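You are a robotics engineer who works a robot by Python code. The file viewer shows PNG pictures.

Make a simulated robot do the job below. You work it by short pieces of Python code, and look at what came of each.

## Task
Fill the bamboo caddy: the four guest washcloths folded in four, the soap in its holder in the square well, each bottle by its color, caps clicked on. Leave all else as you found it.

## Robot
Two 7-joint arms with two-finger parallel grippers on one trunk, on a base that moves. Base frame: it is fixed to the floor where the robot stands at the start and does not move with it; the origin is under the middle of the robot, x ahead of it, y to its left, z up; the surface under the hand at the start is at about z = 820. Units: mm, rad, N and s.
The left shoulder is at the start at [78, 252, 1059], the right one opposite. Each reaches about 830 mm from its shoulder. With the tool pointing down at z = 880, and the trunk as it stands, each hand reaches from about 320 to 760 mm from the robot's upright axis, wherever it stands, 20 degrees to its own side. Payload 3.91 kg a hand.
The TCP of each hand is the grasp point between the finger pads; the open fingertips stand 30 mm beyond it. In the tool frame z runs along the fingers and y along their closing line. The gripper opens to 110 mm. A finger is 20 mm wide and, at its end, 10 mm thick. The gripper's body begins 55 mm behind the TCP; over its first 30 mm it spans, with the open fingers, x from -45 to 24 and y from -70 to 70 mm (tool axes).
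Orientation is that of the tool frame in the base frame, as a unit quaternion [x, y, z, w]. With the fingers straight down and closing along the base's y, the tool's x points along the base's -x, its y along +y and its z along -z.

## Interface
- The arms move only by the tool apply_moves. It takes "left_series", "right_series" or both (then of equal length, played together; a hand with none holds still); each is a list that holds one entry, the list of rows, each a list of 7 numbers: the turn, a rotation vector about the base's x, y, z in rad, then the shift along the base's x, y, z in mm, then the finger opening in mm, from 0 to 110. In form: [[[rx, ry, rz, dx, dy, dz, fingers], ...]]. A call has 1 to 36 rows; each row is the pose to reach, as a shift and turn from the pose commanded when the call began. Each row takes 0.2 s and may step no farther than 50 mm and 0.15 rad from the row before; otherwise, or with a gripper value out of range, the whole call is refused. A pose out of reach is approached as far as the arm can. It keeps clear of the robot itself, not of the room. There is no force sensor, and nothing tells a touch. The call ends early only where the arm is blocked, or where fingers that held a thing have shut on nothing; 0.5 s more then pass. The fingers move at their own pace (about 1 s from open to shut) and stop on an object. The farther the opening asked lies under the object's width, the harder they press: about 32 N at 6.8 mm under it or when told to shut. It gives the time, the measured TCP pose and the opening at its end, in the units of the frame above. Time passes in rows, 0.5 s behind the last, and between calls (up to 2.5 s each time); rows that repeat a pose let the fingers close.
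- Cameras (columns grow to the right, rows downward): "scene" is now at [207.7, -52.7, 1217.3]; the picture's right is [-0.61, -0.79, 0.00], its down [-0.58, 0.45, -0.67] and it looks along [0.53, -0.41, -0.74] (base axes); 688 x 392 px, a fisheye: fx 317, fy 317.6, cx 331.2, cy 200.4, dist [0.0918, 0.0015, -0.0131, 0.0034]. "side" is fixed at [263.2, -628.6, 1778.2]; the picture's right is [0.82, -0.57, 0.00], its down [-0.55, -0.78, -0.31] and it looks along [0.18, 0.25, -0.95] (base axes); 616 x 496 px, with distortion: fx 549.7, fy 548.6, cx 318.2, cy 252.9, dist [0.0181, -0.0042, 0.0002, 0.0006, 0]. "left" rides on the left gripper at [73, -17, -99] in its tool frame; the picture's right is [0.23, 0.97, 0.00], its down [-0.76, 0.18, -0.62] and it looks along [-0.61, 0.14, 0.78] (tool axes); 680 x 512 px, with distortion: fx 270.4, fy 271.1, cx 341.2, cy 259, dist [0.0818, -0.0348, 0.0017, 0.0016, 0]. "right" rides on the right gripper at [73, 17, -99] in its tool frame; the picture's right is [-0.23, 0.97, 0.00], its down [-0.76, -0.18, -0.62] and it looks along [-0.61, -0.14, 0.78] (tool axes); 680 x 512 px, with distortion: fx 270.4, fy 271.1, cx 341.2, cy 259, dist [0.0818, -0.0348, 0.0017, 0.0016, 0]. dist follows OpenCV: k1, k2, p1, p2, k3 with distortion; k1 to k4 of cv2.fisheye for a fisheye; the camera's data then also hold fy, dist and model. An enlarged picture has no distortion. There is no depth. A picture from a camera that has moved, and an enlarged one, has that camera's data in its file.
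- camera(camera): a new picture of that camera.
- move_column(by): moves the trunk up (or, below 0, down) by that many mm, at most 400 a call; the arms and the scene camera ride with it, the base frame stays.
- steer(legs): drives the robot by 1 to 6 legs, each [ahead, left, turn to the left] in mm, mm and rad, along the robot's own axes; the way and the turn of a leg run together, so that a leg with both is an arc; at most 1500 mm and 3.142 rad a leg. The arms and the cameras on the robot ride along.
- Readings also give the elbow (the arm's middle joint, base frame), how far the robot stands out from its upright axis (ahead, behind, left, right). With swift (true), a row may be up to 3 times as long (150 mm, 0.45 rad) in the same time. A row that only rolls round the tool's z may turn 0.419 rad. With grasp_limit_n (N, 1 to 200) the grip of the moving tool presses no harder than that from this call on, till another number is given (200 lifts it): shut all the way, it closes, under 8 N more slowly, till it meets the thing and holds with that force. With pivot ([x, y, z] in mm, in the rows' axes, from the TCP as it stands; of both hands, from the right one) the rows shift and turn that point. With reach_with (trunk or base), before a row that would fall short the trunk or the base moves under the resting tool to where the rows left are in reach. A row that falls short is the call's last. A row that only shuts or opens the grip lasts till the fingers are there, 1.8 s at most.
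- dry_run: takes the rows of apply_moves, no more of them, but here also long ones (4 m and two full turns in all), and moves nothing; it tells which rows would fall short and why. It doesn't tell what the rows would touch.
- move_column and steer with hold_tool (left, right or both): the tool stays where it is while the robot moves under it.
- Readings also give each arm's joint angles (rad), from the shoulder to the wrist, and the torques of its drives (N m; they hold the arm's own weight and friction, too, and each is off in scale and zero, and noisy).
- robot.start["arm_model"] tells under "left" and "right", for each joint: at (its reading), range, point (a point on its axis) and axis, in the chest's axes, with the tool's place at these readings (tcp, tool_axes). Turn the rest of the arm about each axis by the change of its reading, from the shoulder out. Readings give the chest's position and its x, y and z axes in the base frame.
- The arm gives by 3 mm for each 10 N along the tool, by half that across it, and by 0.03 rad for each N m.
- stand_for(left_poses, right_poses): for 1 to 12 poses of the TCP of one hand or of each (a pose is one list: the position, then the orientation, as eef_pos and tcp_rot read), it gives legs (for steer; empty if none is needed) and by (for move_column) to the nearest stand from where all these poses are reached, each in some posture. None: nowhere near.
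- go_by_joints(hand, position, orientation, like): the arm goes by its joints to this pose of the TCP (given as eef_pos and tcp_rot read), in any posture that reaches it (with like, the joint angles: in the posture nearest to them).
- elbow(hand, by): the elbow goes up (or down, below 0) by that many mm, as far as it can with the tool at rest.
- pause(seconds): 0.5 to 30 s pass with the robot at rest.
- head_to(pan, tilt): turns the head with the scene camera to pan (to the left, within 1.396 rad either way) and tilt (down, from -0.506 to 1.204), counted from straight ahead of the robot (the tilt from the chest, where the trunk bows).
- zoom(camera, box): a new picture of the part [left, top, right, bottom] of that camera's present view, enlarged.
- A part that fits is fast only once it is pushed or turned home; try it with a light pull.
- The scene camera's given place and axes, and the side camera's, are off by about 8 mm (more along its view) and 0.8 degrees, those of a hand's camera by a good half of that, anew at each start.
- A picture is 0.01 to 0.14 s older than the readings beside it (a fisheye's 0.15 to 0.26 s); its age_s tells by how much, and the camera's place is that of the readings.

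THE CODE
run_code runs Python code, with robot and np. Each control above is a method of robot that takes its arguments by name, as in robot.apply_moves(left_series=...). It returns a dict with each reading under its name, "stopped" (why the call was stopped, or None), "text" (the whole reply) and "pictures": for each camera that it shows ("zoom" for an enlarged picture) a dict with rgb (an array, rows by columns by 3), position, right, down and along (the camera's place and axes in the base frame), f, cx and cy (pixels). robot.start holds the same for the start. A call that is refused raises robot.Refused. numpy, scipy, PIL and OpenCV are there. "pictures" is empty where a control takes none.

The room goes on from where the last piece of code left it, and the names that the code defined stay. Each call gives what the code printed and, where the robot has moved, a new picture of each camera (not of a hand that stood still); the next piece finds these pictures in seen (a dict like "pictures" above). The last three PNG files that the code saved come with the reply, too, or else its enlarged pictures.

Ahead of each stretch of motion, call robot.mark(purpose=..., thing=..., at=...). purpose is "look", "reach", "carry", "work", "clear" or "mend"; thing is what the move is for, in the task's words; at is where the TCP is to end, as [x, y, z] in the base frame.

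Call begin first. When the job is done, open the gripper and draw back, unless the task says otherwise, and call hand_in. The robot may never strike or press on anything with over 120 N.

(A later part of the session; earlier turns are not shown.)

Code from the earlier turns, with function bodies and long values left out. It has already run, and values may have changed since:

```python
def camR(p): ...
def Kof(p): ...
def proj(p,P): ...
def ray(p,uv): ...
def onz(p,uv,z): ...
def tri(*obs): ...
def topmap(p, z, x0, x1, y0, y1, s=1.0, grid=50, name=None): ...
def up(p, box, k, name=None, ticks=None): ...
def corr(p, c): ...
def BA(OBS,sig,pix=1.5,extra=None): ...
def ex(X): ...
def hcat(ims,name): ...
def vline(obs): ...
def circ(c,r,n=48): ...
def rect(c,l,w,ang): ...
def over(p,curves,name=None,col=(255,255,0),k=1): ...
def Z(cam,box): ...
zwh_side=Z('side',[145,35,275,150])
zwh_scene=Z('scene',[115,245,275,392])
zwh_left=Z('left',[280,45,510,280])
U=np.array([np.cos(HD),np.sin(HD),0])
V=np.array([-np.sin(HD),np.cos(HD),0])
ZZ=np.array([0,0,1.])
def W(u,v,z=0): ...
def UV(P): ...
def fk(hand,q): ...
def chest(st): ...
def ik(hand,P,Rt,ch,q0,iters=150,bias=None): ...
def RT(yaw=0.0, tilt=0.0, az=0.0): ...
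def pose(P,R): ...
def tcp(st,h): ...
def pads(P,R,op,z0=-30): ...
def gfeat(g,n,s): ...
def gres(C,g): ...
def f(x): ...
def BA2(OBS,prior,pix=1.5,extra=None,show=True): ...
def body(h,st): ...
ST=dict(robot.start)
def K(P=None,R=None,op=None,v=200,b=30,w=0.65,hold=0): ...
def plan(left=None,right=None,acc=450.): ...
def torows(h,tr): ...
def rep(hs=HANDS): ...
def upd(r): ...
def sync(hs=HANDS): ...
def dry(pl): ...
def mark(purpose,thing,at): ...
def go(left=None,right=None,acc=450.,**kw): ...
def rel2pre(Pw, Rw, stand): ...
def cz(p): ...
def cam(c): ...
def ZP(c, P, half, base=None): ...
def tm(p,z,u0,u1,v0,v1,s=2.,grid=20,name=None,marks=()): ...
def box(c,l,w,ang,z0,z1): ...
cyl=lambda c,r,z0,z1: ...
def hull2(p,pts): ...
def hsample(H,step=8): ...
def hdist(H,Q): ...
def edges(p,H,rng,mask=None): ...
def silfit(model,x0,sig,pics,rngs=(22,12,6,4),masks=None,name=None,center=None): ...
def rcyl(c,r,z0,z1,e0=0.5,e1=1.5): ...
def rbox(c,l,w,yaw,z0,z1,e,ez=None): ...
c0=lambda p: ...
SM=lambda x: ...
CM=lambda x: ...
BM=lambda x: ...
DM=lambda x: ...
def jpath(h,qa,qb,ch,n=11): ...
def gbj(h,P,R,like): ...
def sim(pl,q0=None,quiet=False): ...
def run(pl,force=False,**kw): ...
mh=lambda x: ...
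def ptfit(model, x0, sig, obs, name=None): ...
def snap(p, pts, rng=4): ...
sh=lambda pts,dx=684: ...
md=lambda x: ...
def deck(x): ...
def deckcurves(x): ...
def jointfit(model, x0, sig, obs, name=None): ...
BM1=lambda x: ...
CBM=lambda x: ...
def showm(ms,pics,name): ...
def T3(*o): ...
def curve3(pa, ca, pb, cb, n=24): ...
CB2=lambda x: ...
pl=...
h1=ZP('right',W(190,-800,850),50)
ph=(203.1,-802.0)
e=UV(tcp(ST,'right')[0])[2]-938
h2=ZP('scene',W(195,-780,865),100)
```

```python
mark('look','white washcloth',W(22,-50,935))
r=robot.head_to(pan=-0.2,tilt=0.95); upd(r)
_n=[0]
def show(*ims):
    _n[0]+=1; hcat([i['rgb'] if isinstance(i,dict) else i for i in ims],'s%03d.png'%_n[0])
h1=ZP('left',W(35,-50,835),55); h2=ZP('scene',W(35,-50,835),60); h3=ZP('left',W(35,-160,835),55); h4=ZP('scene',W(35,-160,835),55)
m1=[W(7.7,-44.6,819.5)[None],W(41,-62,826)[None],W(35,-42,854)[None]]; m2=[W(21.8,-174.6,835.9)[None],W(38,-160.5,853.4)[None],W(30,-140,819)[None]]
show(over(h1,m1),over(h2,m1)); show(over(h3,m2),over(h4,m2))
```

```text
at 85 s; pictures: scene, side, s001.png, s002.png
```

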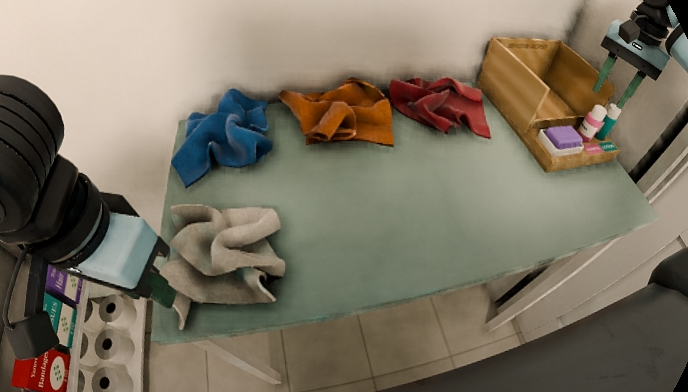

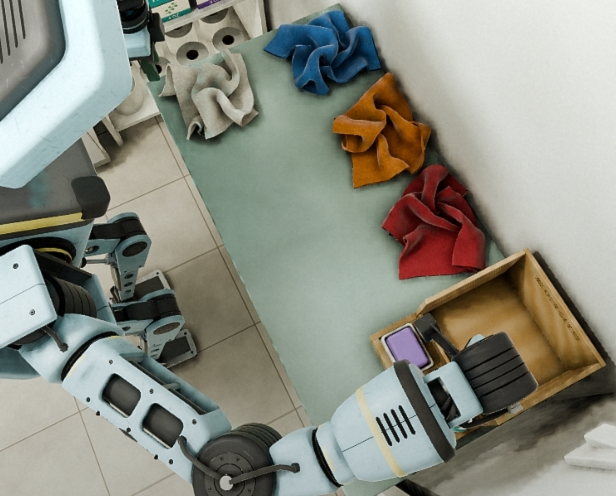

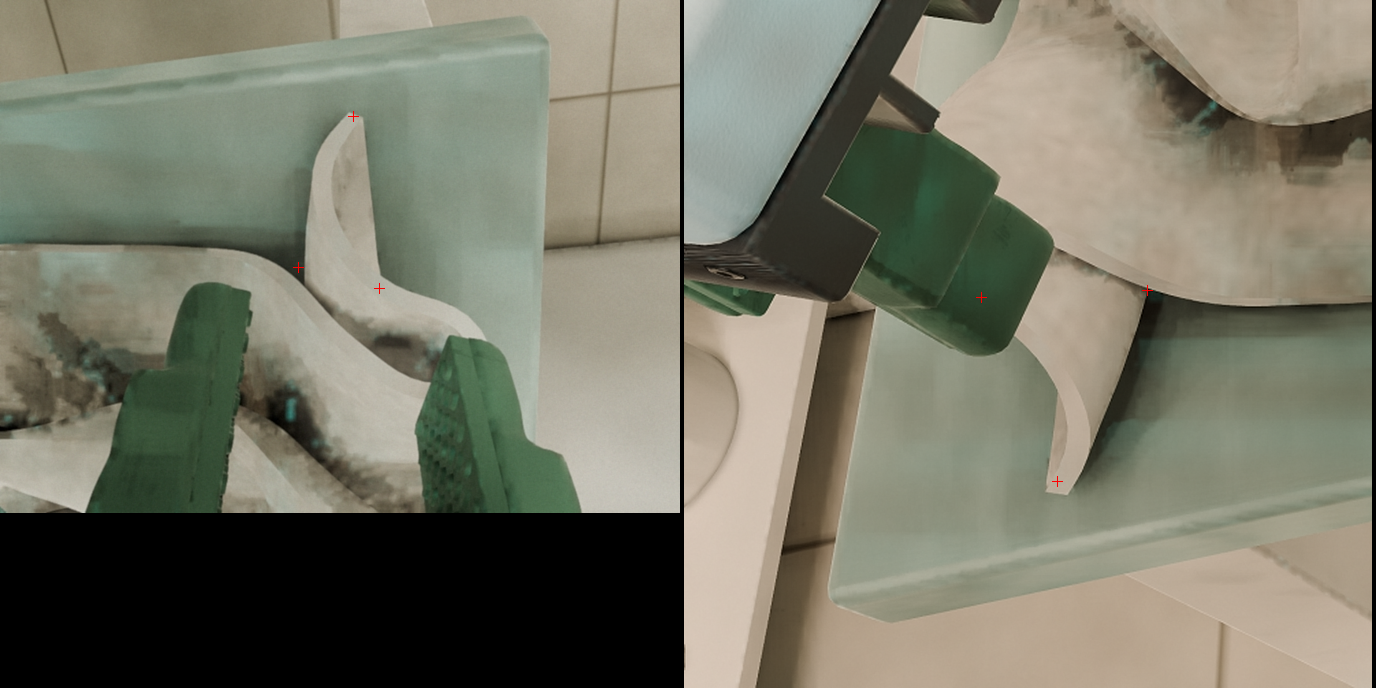

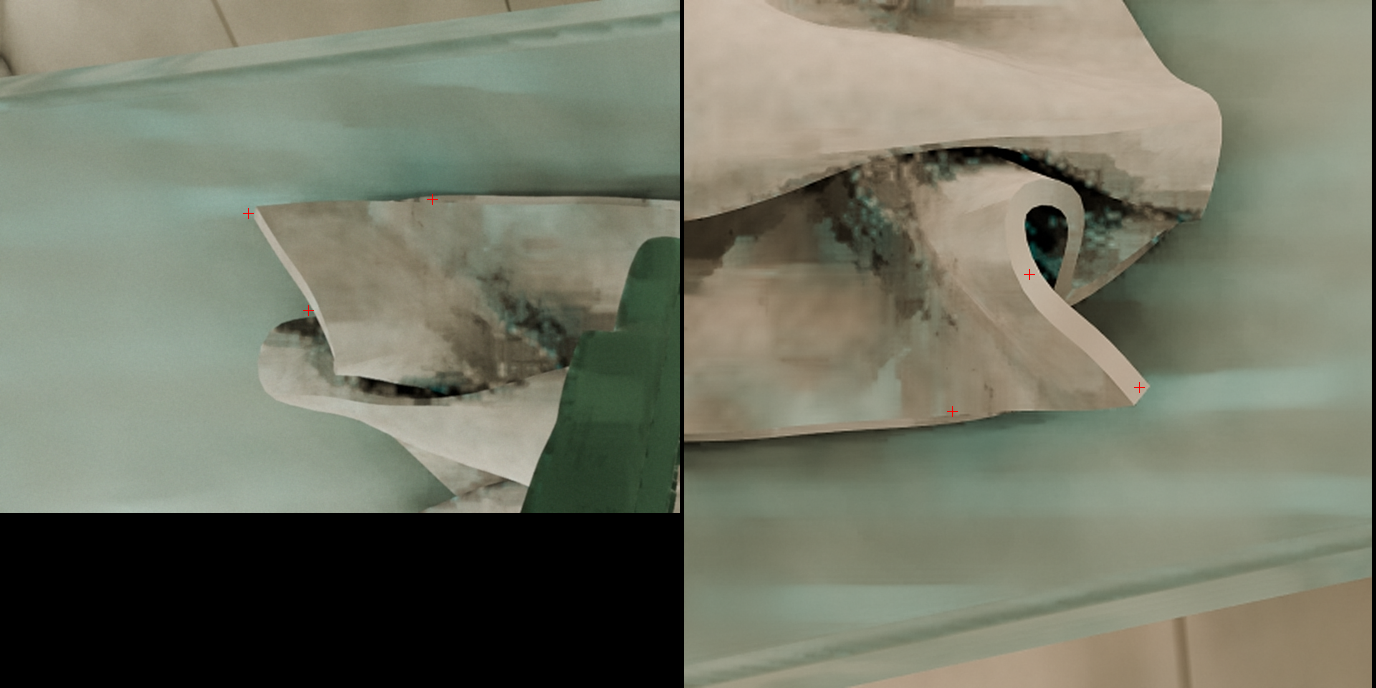

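```python
TB=np.array([U,V,ZZ]).T
def FR(z,y):
    z=np.array(z,float); z/=np.linalg.norm(z); y=np.array(y,float); y-=z*(y@z); y/=np.linalg.norm(y); return TB@np.array([np.cross(y,z),y,z]).T
TIP=33.
def at(tip,R): return W(*tip)-R[:,2]*TIP
def fingers(P,R,op,L=30):
    out=[]
    for s in (1,-1):
        a,b=s*op/2,s*(op/2+10); c=lambda z:np.array([[10,a,z],[10,b,z],[-10,b,z],[-10,a,z],[10,a,z]])@R.T+P
        out+=[c(TIP)]+[np.array([[x,a,TIP],[x,a,TIP-L]])@R.T+P for x in (10,-10)]
    return out
X,Ln=curve3(c0(zwh_side),[(210,454),(214,425),(220,397),(232,378),(248,374),(264,386),(268,403),(258,420)],c0(zwh_scene),[(623,369),(590,350),(562,334),(549,312),(551,293),(564,288),(573,305),(575,335)]); print(X.round(),Ln)
Rg=FR([-0.08,0.62,-0.78],[-0.84,0.40,0.38]); Pg=at((28,-157,829),Rg); print(UV(Pg),min(f[:,2].min() for f in fingers(Pg,Rg,24)))
F=fingers(Pg,Rg,24)
show(over(h4,F),over(c0(zwh_side),F)); show(over(h3,F),over(c0(zwh_left),F))
```

```text
[[  22. -175.  836.]
 [  23. -174.  838.]
 [  25. -172.  840.]
 [  27. -170.  843.]
 [  29. -168.  845.]
 [  31. -167.  848.]
 [  33. -165.  850.]
 [  35. -163.  852.]
 [  37. -162.  854.]
 [  39. -161.  856.]
 [  41. -160.  858.]
 [  43. -161.  860.]
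 [  46. -162.  862.]
 [  49. -162.  862.]
 [  51. -162.  858.]
 [  53. -162.  853.]
 [  55. -162.  849.]
 [  55. -164.  847.]
 [  55. -166.  844.]
 [  53. -166.  840.]
 [  51. -166.  836.]
 [  50. -165.  833.]
 [  48. -164.  829.]
 [  47. -162.  825.]] 84.88547437978495
[  30.641 -177.468  854.75 ] 815.4921711020131
at 85 s; pictures: s003.png, s004.png
```

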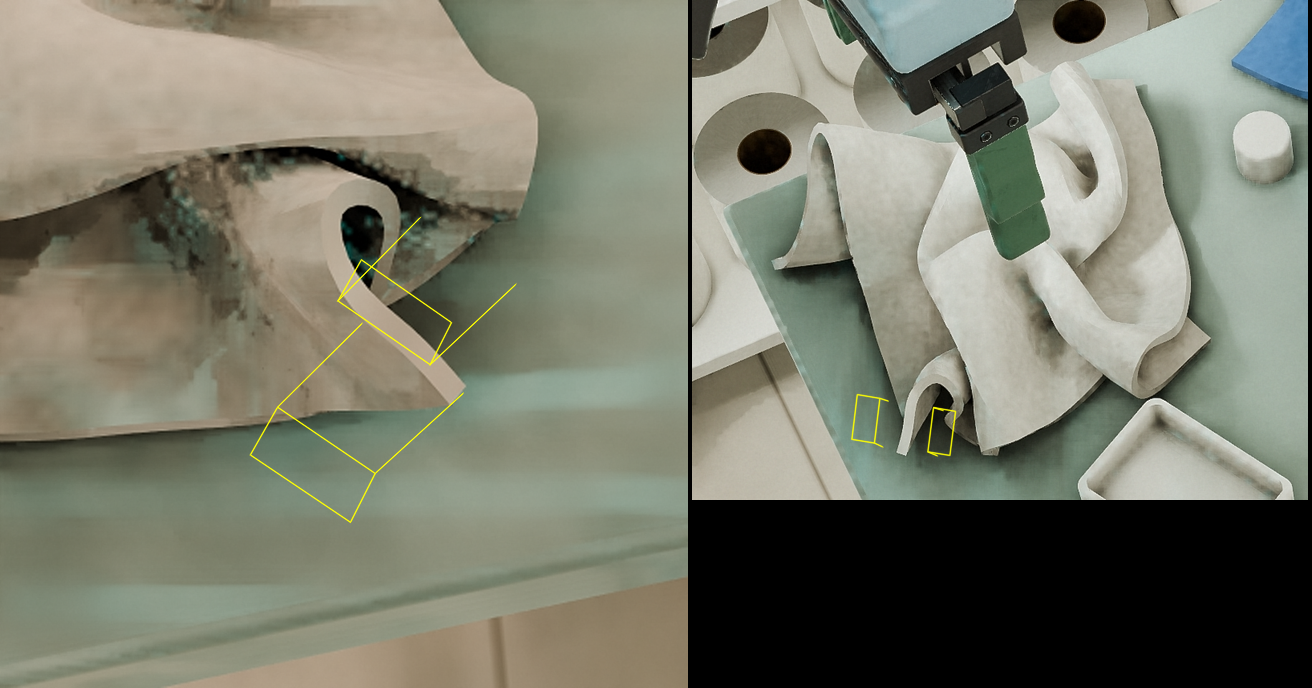

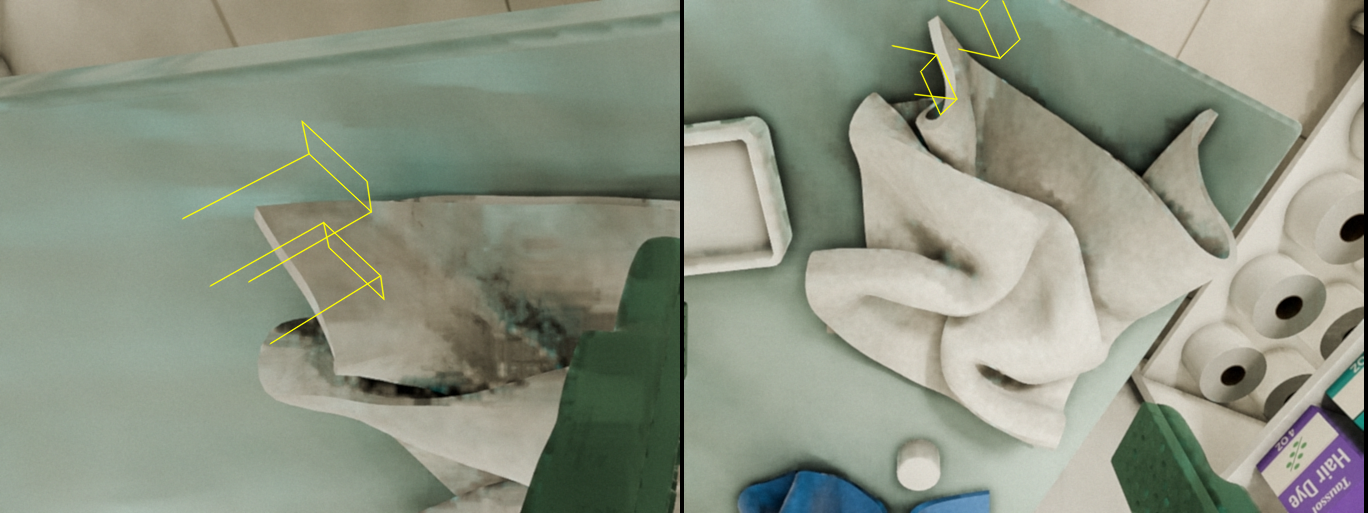

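```python
Pg=at((29,-155,830),Rg); pre=Pg-Rg[:,2]*40
mark('reach','white washcloth',Pg)
pl=plan(right=[K(W(150,-700,985),RT(-0.6),b=80),K(W(50,-300,940),Rg,op=24,b=60),K(pre-Rg[:,2]*12,v=150,b=6),K(pre,v=50)])
if sim(pl): r=run(pl)
h1=ZP('right',W(32,-165,838),42); F=fingers(Pg,Rg,24); show(over(h1,F+m2),over(ZP('scene',W(32,-170,838),55),F+m2))
```

```text
sim right 23 rows; elbow min [-143. -793. 1012.] max [  43. -626. 1089.] wrist max u 198 min v -792 q [ 1.95  0.55 -1.48  2.21  1.48 -0.99  0.62] margin [0.71 0.95 1.09 0.22 1.   0.15 1.9 ] err 0.001 
23 rows
right uvz [  34.7 -200.1  886.4] err [-0.1  0.1 -0.6] rot [ 0.003 -0.     0.005] op 24.0 elb [  43. -626. 1008.] q [ 1.94  0.55 -1.47  2.21  1.48 -0.99  0.6 ] tq [15.2  0.5  7.3  1.6 -0.   0.7  0. ]
t 90.4 stopped None chest [69.4, -45.5, 1073.9]
at 90 s; pictures: scene, right, side, s005.png
```

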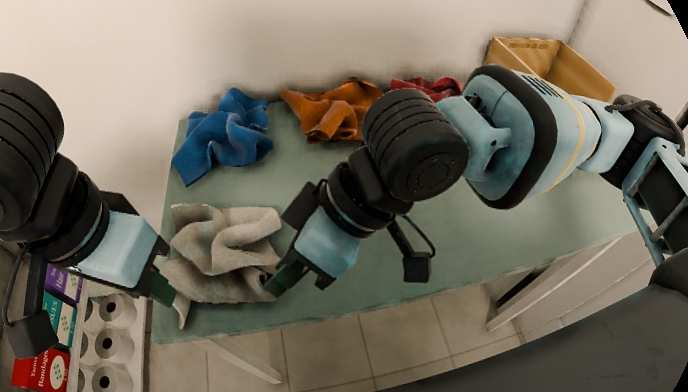

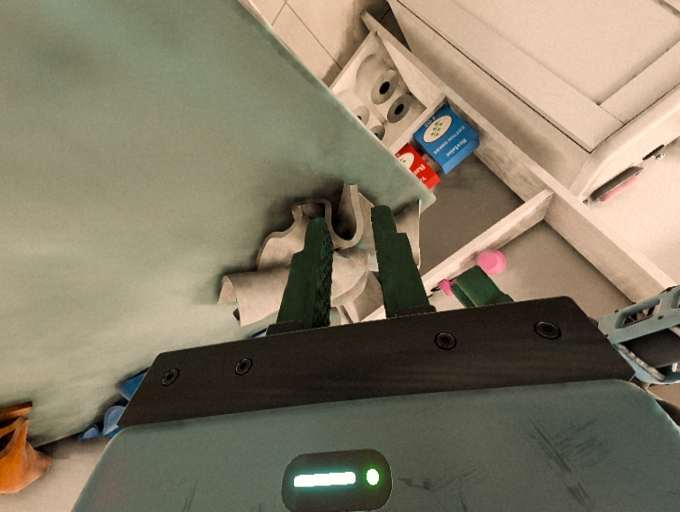

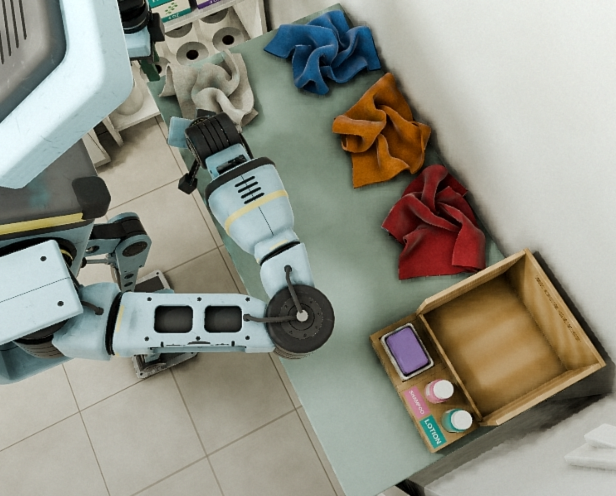

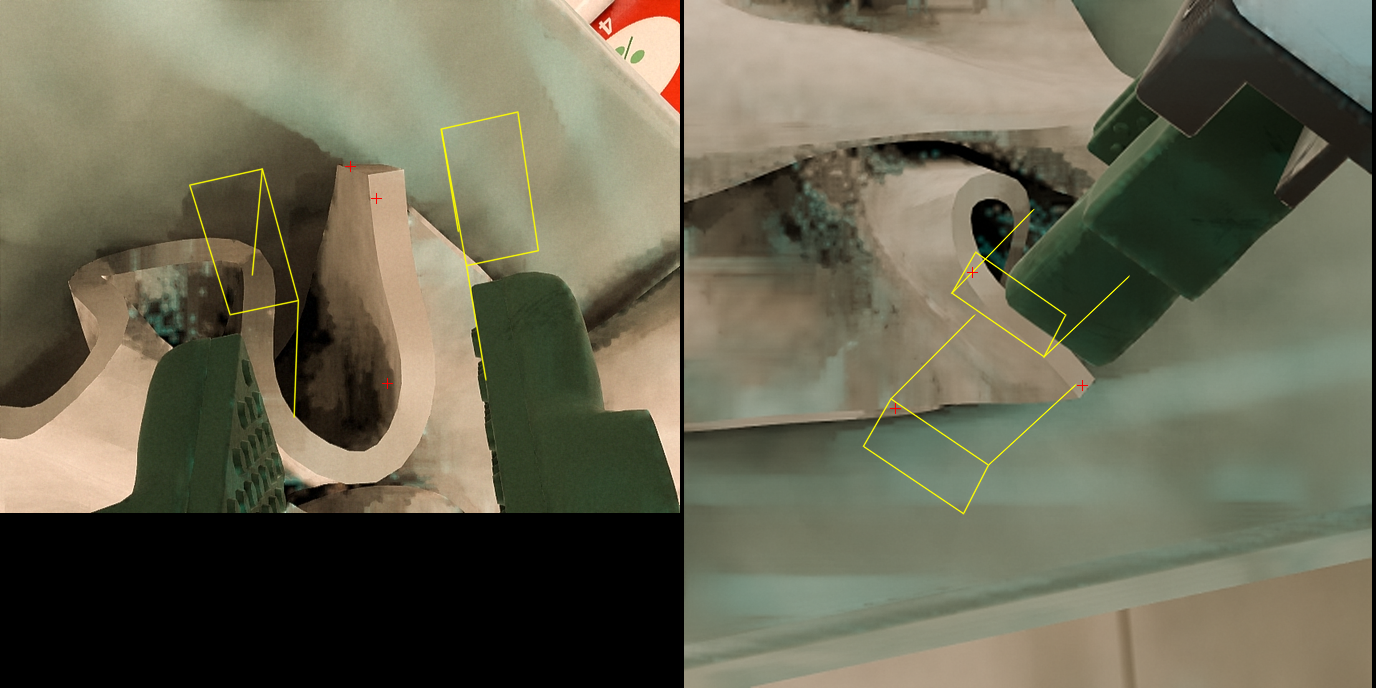

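```python
h2=ZP('scene',W(32,-170,838),55)
print(T3((h1,(386,172)),(h2,(404,388))),T3((h1,(330,470)),(h2,(305,185))),T3((h1,(258,330)),(h2,(337,235))))
Xw=np.array([W(*a) for a in X]); print(((Xw-Pg)@Rg).round(0)[::2])
print(((np.array([W(30,-140,819),W(28,-154,823)])-Pg)@Rg).round(0))
```

```text
(array([  18.7, -176.3,  841.3]), [0.4, 0.4]) (array([  49.5, -165.3,  859.4]), [0.4, 0.4]) (array([  47.7, -166.7,  838.3]), [1.3, 1.3])
[[ 14.   1.  17.]
 [  9.   1.  15.]
 [  2.   1.  13.]
 [ -5.   1.  11.]
 [-11.   0.  10.]
 [-17.  -2.   7.]
 [-20.  -4.   2.]
 [-21. -10.   5.]
 [-19. -17.  12.]
 [-13. -20.  13.]
 [ -8. -20.  19.]
 [ -4. -20.  27.]]
[[-5.  1. 51.]
 [ 3. -2. 39.]]
at 90 s; pictures: 227_zoom.png
```

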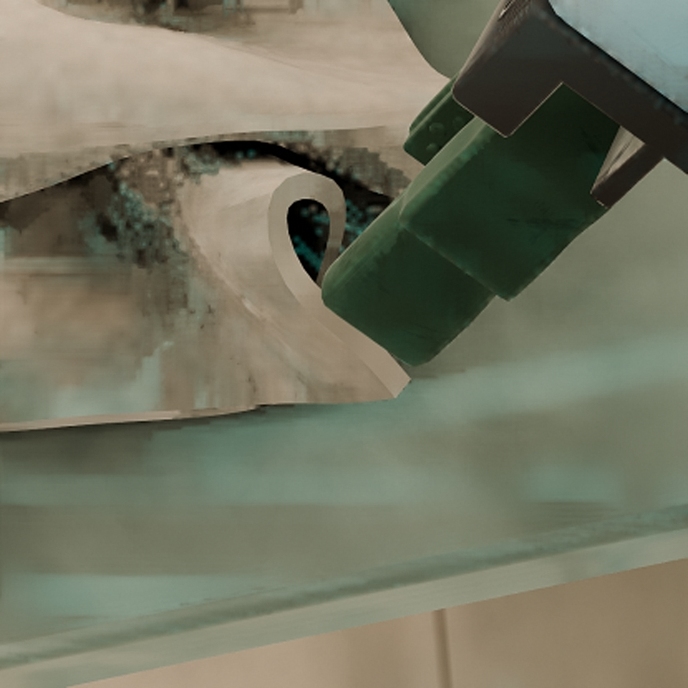

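```python
Pg2=Pg+Rg[:,1]*7+Rg[:,0]*3+ZZ*2.5
mark('reach','white washcloth',Pg2)
r=go(right=[K(Pg2-Rg[:,2]*28,v=60,b=5),K(Pg2,v=55,b=0),K(op=0)],grasp_limit_n=200)
show(ZP('right',W(32,-165,838),42),ZP('scene',W(32,-170,838),55))
```

```text
5 rows
right uvz [  24.4 -174.6  859. ] err [ 0.3  0.2 -0.5] rot [ 0.003 -0.     0.005] op 2.7 elb [  50. -601.  993.] q [ 1.9   0.47 -1.53  2.18  1.37 -0.96  0.67] tq [15.1 -0.4  7.8  1.5  0.1  0.6 -0. ]
t 92.1 stopped None chest [69.6, -45.4, 1075.0]
at 92 s; pictures: scene, right, side, s006.png
```

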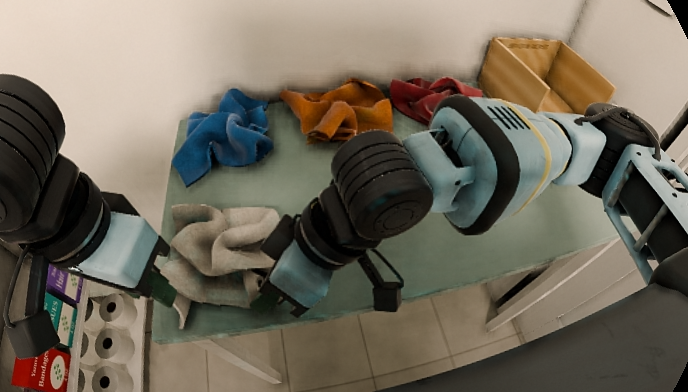

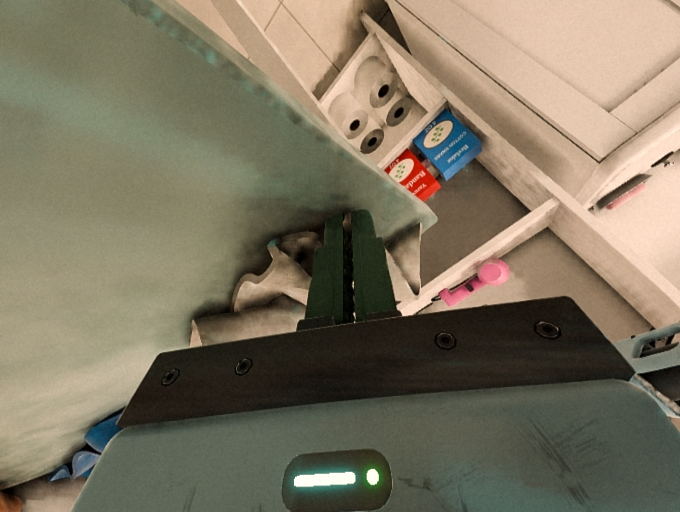

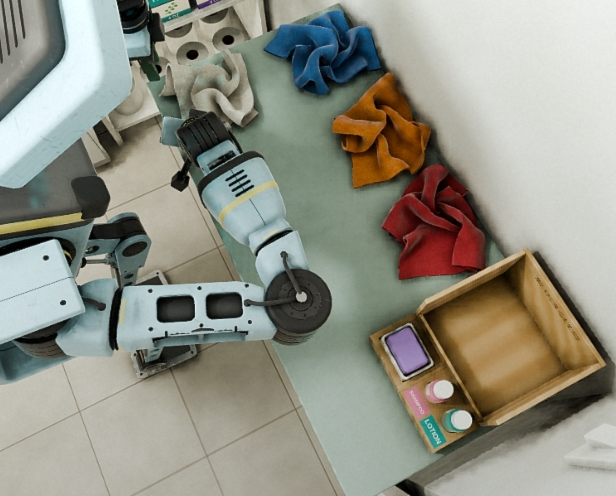

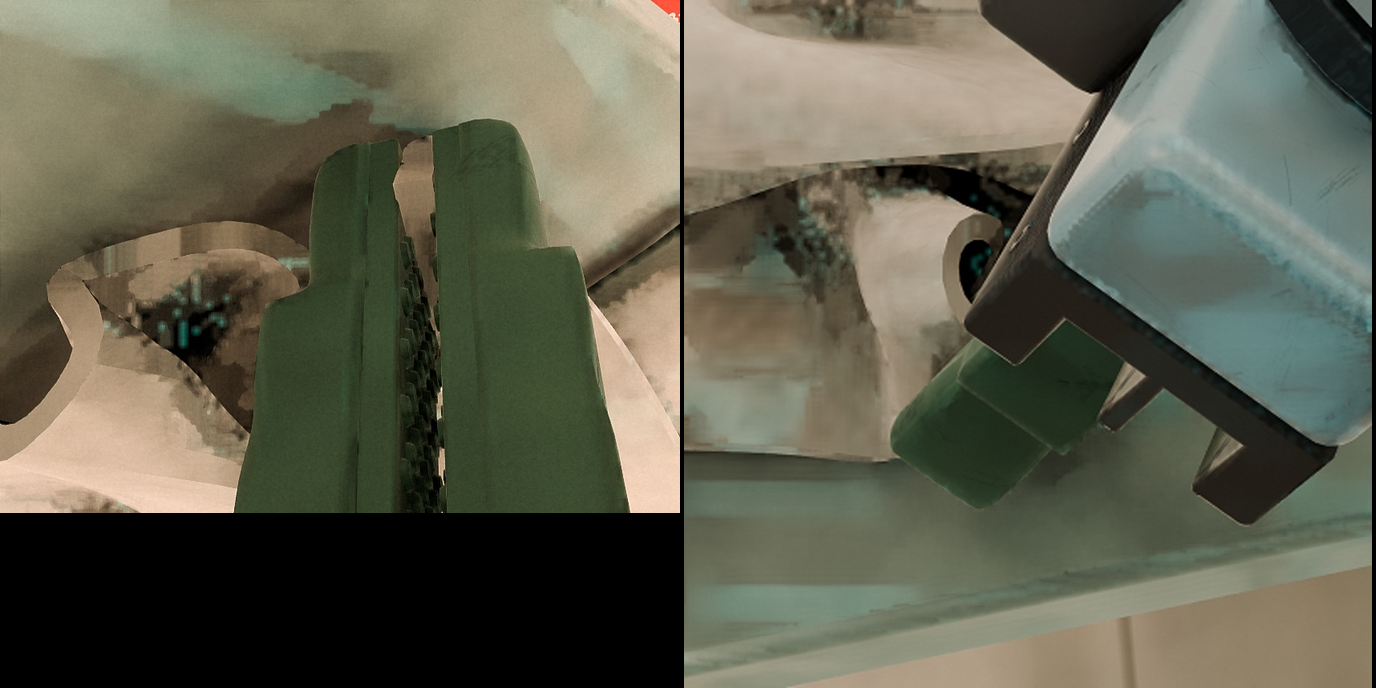

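```python
RR=RT(np.pi/2,0.35,np.pi/2)
mark('work','white washcloth',W(130,-370,1135))
pl=plan(right=[K(W(50,-185,930),v=130,b=40),K(W(105,-270,1080),RR,v=170,b=60),K(W(130,-370,1135),v=140)])
if sim(pl): r=run(pl)
```

```text
sim right 14 rows; elbow min [   8. -669. 1001.] max [  55. -602. 1152.] wrist max u 129 min v -435 q [ 2.41  0.69 -1.17  1.75  2.06 -1.76 -0.33] margin [0.55 0.88 1.05 0.33 0.8  0.25 2.33] err 0.001 
14 rows
right uvz [ 130.5 -370.3 1135.6] err [ 0.5 -0.3  0.6] rot [-0.002  0.006  0.006] op 2.7 elb [  10. -667. 1151.] q [ 2.41  0.69 -1.16  1.74  2.06 -1.77 -0.33] tq [16.  -1.2  6.7 -1.4 -0.   0.3 -0. ]
t 95.3 stopped None chest [69.4, -45.8, 1074.3]
at 96 s; pictures: scene, right, side
```

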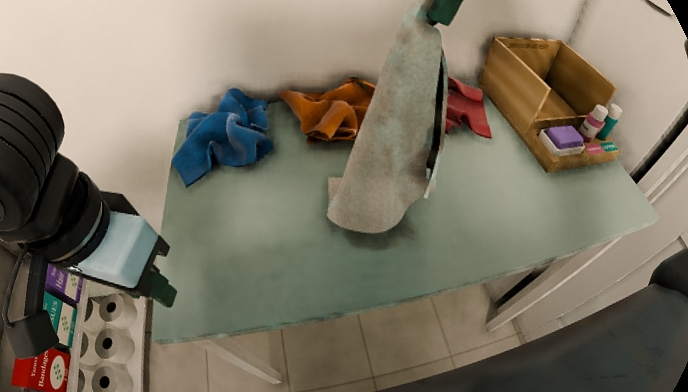

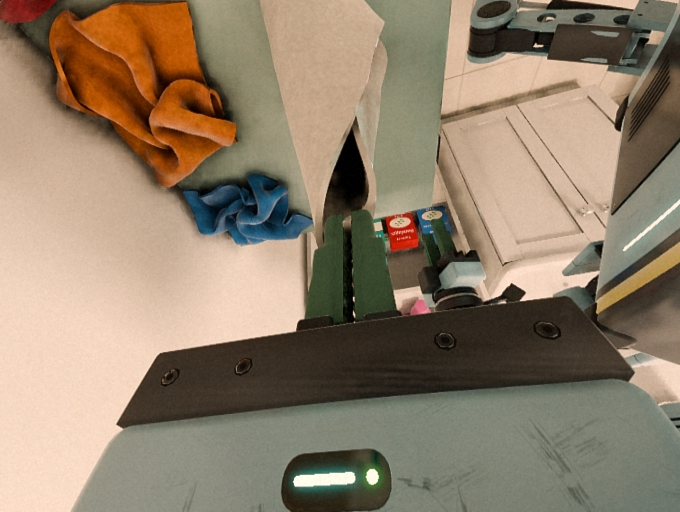

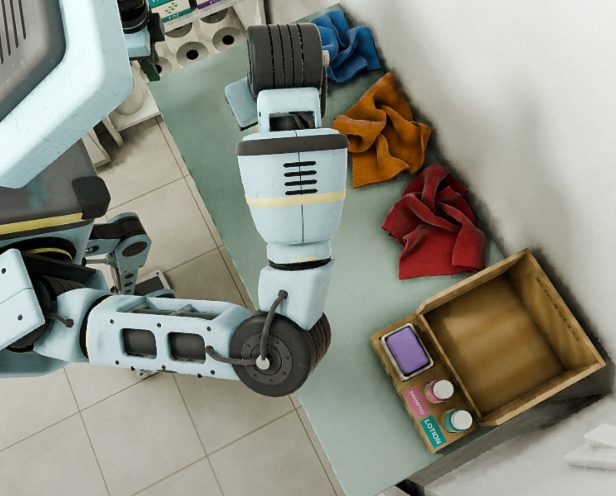

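```python
g1=cz(Z('scene',[290,0,490,245])); g2=cz(Z('right',[220,0,440,260])); g3=cz(cam('left'))
show(g1,g2); show(g3)
```

```text
at 99 s; pictures: s007.png, s008.png
```

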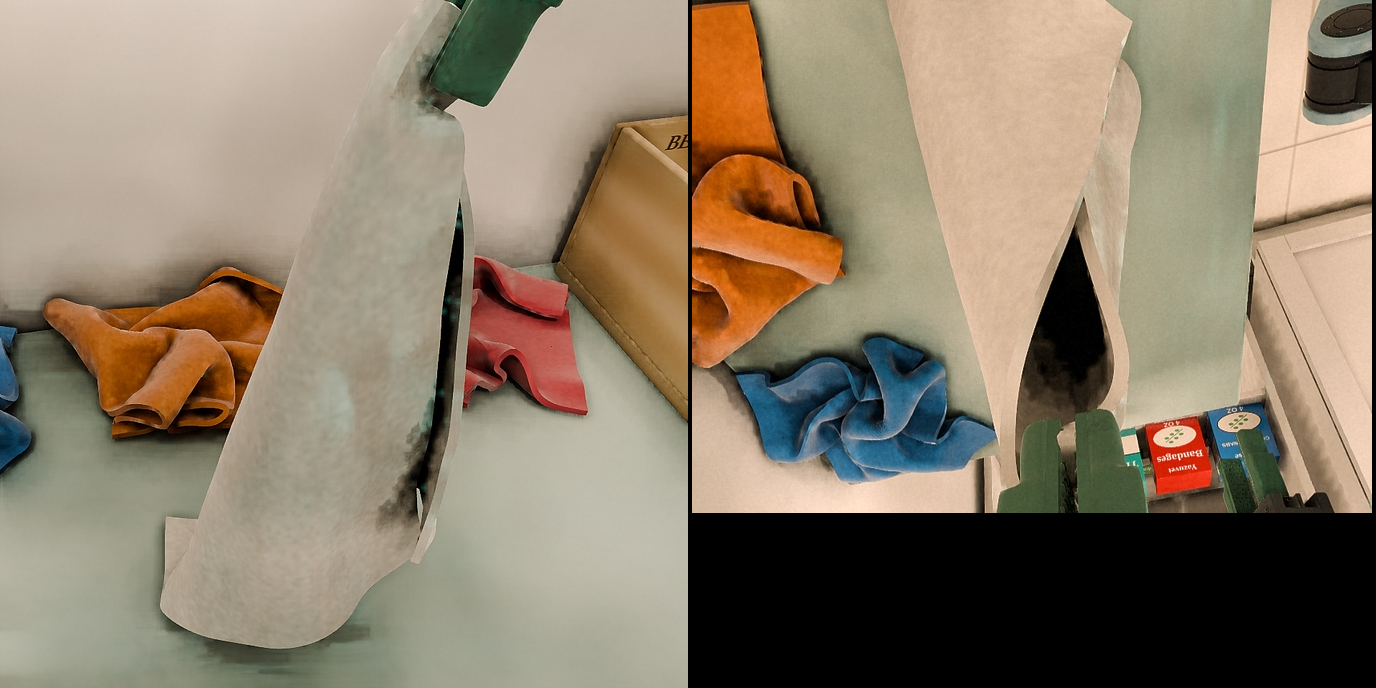

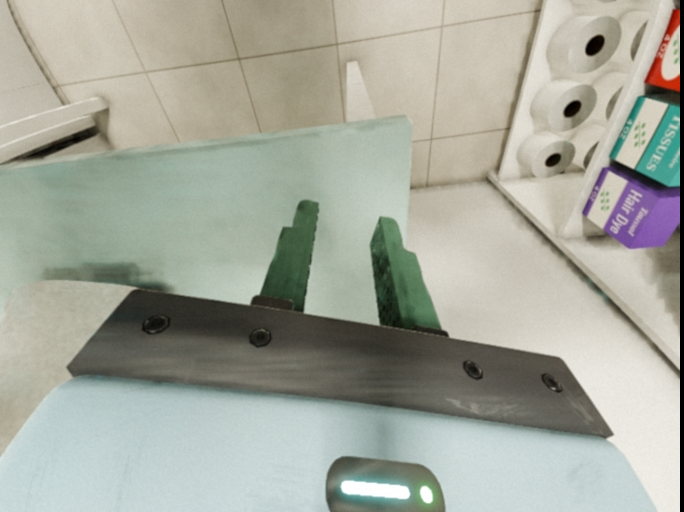

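```python
print(T3((g1,(417,562)),(g2,(440,20))))
print('bottom',UV(onz(g1,(165,518),817)))
g4=cz(Z('scene',[395,150,455,215])); g5=cz(Z('right',[330,0,410,90])); show(g4,g5)
```

```text
(array([  83.5, -381.3,  911.8]), [1.2, 1.2])
bottom [ 214.483 -278.268  817.   ]
at 99 s; pictures: s009.png
```

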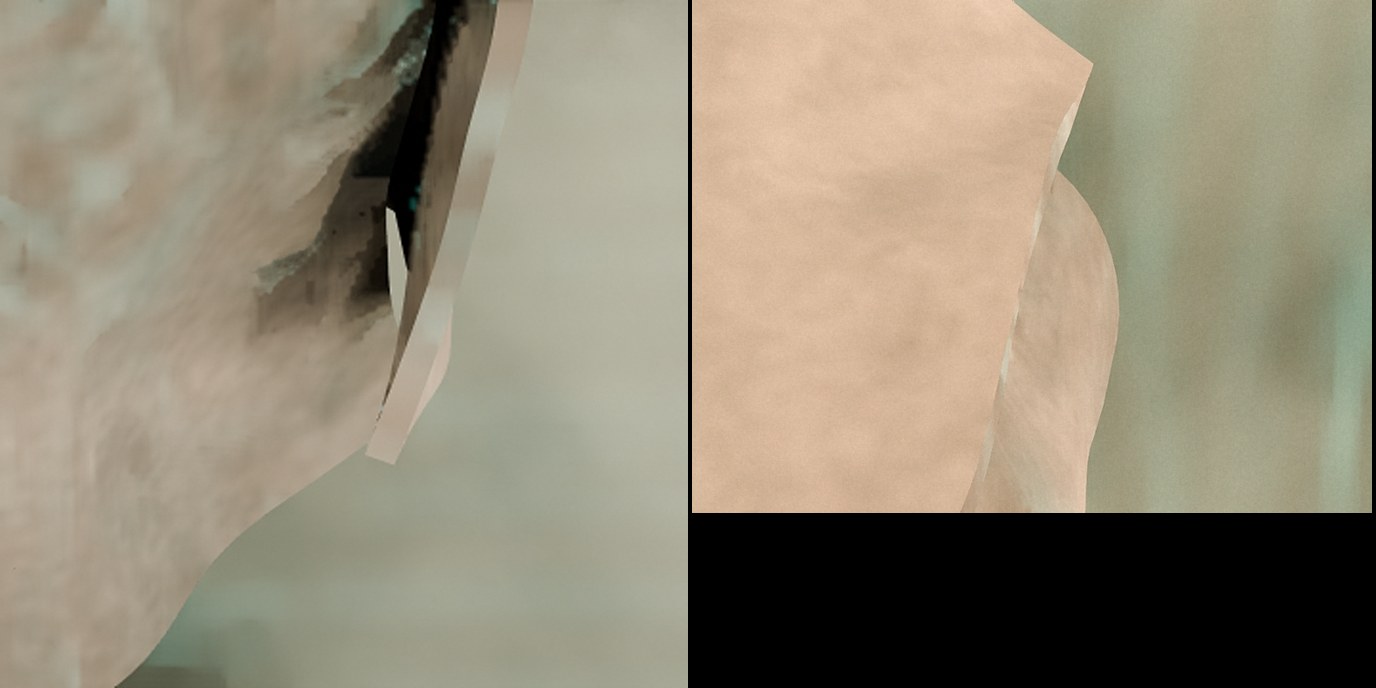

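```python
RR=RT(0.17,0.35,0.17); RL=FR([0.1,-0.8,-0.58],[1,0,0])
mark('reach','white washcloth',at((94,-250,940),RL))
pl=plan(right=[K(W(125,-320,1160),RR,w=0.55)],left=[K(at((90,-165,985),RL),RL,op=30)])
if sim(pl): r=run(pl)
```

```text
sim left 15 rows; elbow min [ -47.  254. 1016.] max [  -7.  289. 1075.] wrist max u 67 min v -49 q [ 1.84  0.96 -1.04  2.28  1.79 -0.96 -0.27] margin [0.82 1.24 1.22 0.08 1.07 0.3  1.8 ] err 0.0 
sim right 15 rows; elbow min [  -1. -668. 1152.] max [   9. -616. 1237.] wrist max u 128 min v -434 q [ 2.72  0.52 -1.41  1.82  1.87 -1.73  1.19] margin [0.24 0.92 1.16 0.66 0.81 0.25 1.81] err 0.0 
15 rows
left uvz [  86.7 -138.1 1004.7] err [0.  0.3 0.4] rot [-0.002  0.002 -0.002] op 28.9 elb [ -44.  285. 1014.] q [ 1.82  0.96 -1.03  2.27  1.79 -0.96 -0.27] tq [12.3  1.8  7.3  0.2  0.2  0.8 -0. ]
right uvz [ 125.6 -319.7 1160.1] err [0.6 0.3 0.1] rot [ 0.001 -0.002  0.006] op 2.7 elb [  -0. -616. 1235.] q [ 2.71  0.52 -1.4   1.82  1.86 -1.74  1.19] tq [15.3  0.4  6.1 -3.1 -0.4  0.1  0.1]
t 102.6 stopped None chest [69.4, -45.6, 1074.6]
at 103 s; pictures: scene, right, left, side
```

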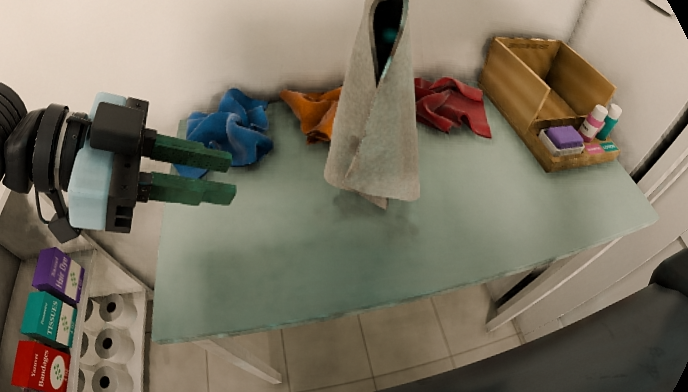

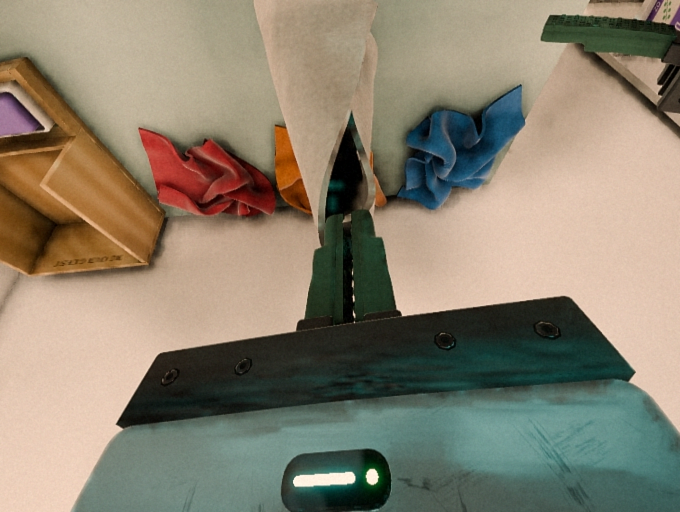

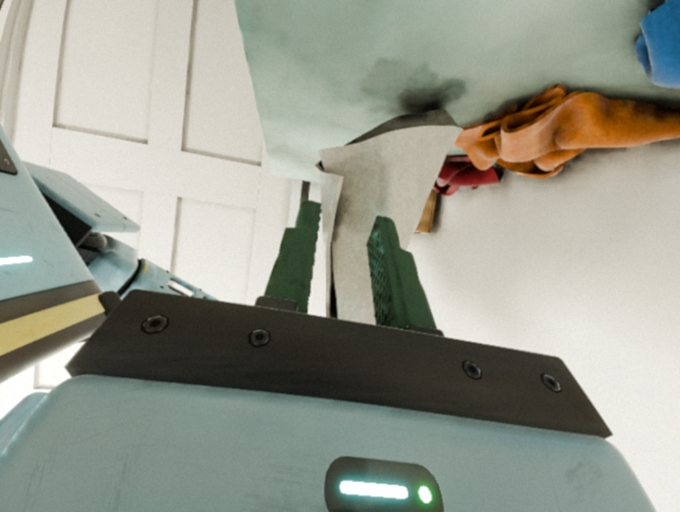

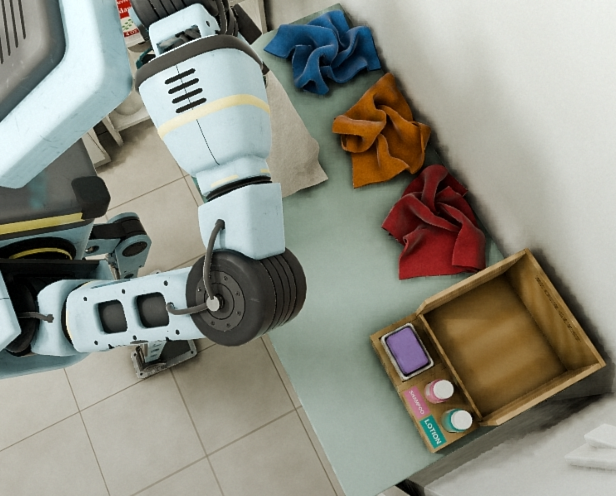

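```python
g1=cz(Z('scene',[305,80,435,220])); g2=cz(Z('left',[290,100,470,290])); show(g1,g2)
```

```text
at 103 s; pictures: s010.png
```

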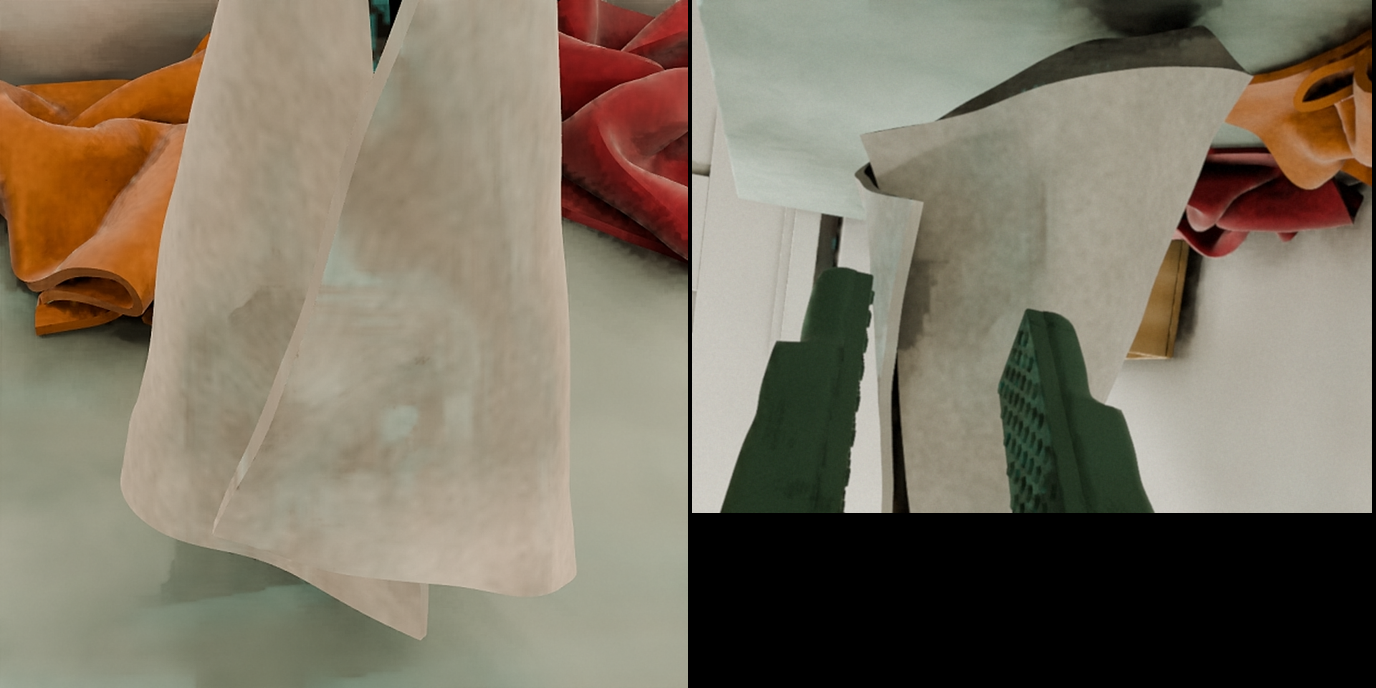

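```python
print('corner',T3((g1,(216,531)),(g2,(229,203))))
Xa,_=curve3(g1,[(216,531),(240,475),(270,405),(305,310),(335,205),(360,120)],g2,[(229,203),(222,255),(210,310),(200,370),(196,440),(196,510)]); print(Xa.round()[::2])
Xb,_=curve3(g1,[(216,533),(260,553),(330,572),(420,583),(480,590),(530,596)],g2,[(229,203),(205,198),(182,191),(171,183),(165,176)]); print(Xb.round()[::2])
# inner layer's lower edge: intersect epipolar for a few scene points
def epi(pa,uv,pb,cb):
    cb=np.array(cb,float); s=np.r_[0,np.cumsum(np.linalg.norm(np.diff(cb,axis=0),axis=1))]; t=np.linspace(0,s[-1],200); c=np.c_[np.interp(t,s,cb[:,0]),np.interp(t,s,cb[:,1])]
    res=[tri((pa,uv),(pb,q)) for q in c]; e=np.array([r[1][0] for r in res]); idx=[i for i in range(200) if e[i]<=e[max(0,i-8):i+9].min() and e[i]<3]
    out=[]
    for i in idx:
        P=UV(res[i][0]).round(1)
        if not out or np.linalg.norm(P-out[-1][0])>4: out.append((P,e[i]))
    return out
low=[(171,134),(250,118),(330,92),(400,75),(480,66),(558,74)]
for uv in ((200,546),(170,536),(135,514),(122,485)): print(uv,epi(g1,uv,g2,low))
```

```text
corner (array([ 101.7, -277.7,  933.8]), [0.0, 0.0])
[[ 102. -278.  934.]
 [ 102. -280.  942.]
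 [ 102. -283.  953.]
 [ 102. -286.  964.]
 [ 102. -288.  975.]
 [ 102. -291.  986.]
 [ 102. -294.  998.]
 [ 104. -296. 1008.]
 [ 105. -298. 1018.]
 [ 106. -300. 1027.]
 [ 108. -302. 1035.]
 [ 108. -302. 1045.]]
[[ 102. -278.  934.]
 [ 100. -279.  933.]
 [  98. -283.  932.]
 [  96. -286.  932.]
 [  94. -291.  930.]
 [  92. -297.  928.]
 [  90. -303.  926.]
 [  88. -311.  924.]
 [  88. -320.  921.]
 [  87. -328.  918.]
 [  86. -337.  915.]
 [  86. -346.  912.]
 [  85. -356.  908.]]
(200, 546) [(array([ 132.8, -281.4,  887.3]), np.float64(0.0))]
(170, 536) [(array([ 138.2, -274. ,  887. ]), np.float64(0.0))]
(135, 514) [(array([ 150.5, -266.3,  883.7]), np.float64(0.0))]
(122, 485) [(array([ 166.2, -265.3,  878.4]), np.float64(0.0))]
at 103 s; pictures: none, as the robot has not moved
```

```python
RL=FR([-0.30,-0.82,-0.48],[0.93,-0.36,0]); cw=W(101.7,-277.7,933.8)
tip=cw+RL[:,2]*21-RL[:,0]*9-RL[:,1]*2; Pg=tip-RL[:,2]*TIP
print(((np.array([W(*a) for a in np.vstack([Xa[:8:2],Xb[:16:3]])])-Pg)@RL).round(0))
mark('reach','white washcloth',Pg)
pl=plan(left=[K(Pg-RL[:,2]*55,RL,op=25,v=150,b=20),K(Pg-RL[:,2]*30,v=50)])
if sim(pl): r=run(pl)
F=fingers(Pg,RL,25); show(over(ZP('left',cw,40),F+[cw[None]]),over(ZP('scene',cw,55),F+[cw[None]]))
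```

```text
[[  9.   2.  12.]
 [  1.   3.  10.]
 [-10.   5.   7.]
 [-21.   5.   4.]
 [  9.   2.  12.]
 [  8.   0.  16.]
 [  6.  -1.  22.]
 [  4.  -1.  30.]
 [  2.  -0.  40.]
 [ -1.   2.  53.]]
sim left 8 rows; elbow min [-38. 170. 960.] max [  32.  278. 1010.] wrist max u 172 min v -90 q [ 1.73  0.52 -1.1   1.84  2.02 -1.1  -0.8 ] margin [1.15 0.93 1.47 0.26 0.82 0.88 2.19] err 0.001 
8 rows
left uvz [ 110.7 -245.9  961.7] err [-0.2  0.6 -0.2] rot [ 0.003  0.001 -0.001] op 25.1 elb [ 31. 170. 958.] q [ 1.73  0.52 -1.09  1.84  2.01 -1.11 -0.8 ] tq [16.4 -0.2  8.   2.6  0.5  0.8  0. ]
t 105.2 stopped None chest [69.4, -45.6, 1074.5]
at 105 s; pictures: scene, left, side, s011.png
```

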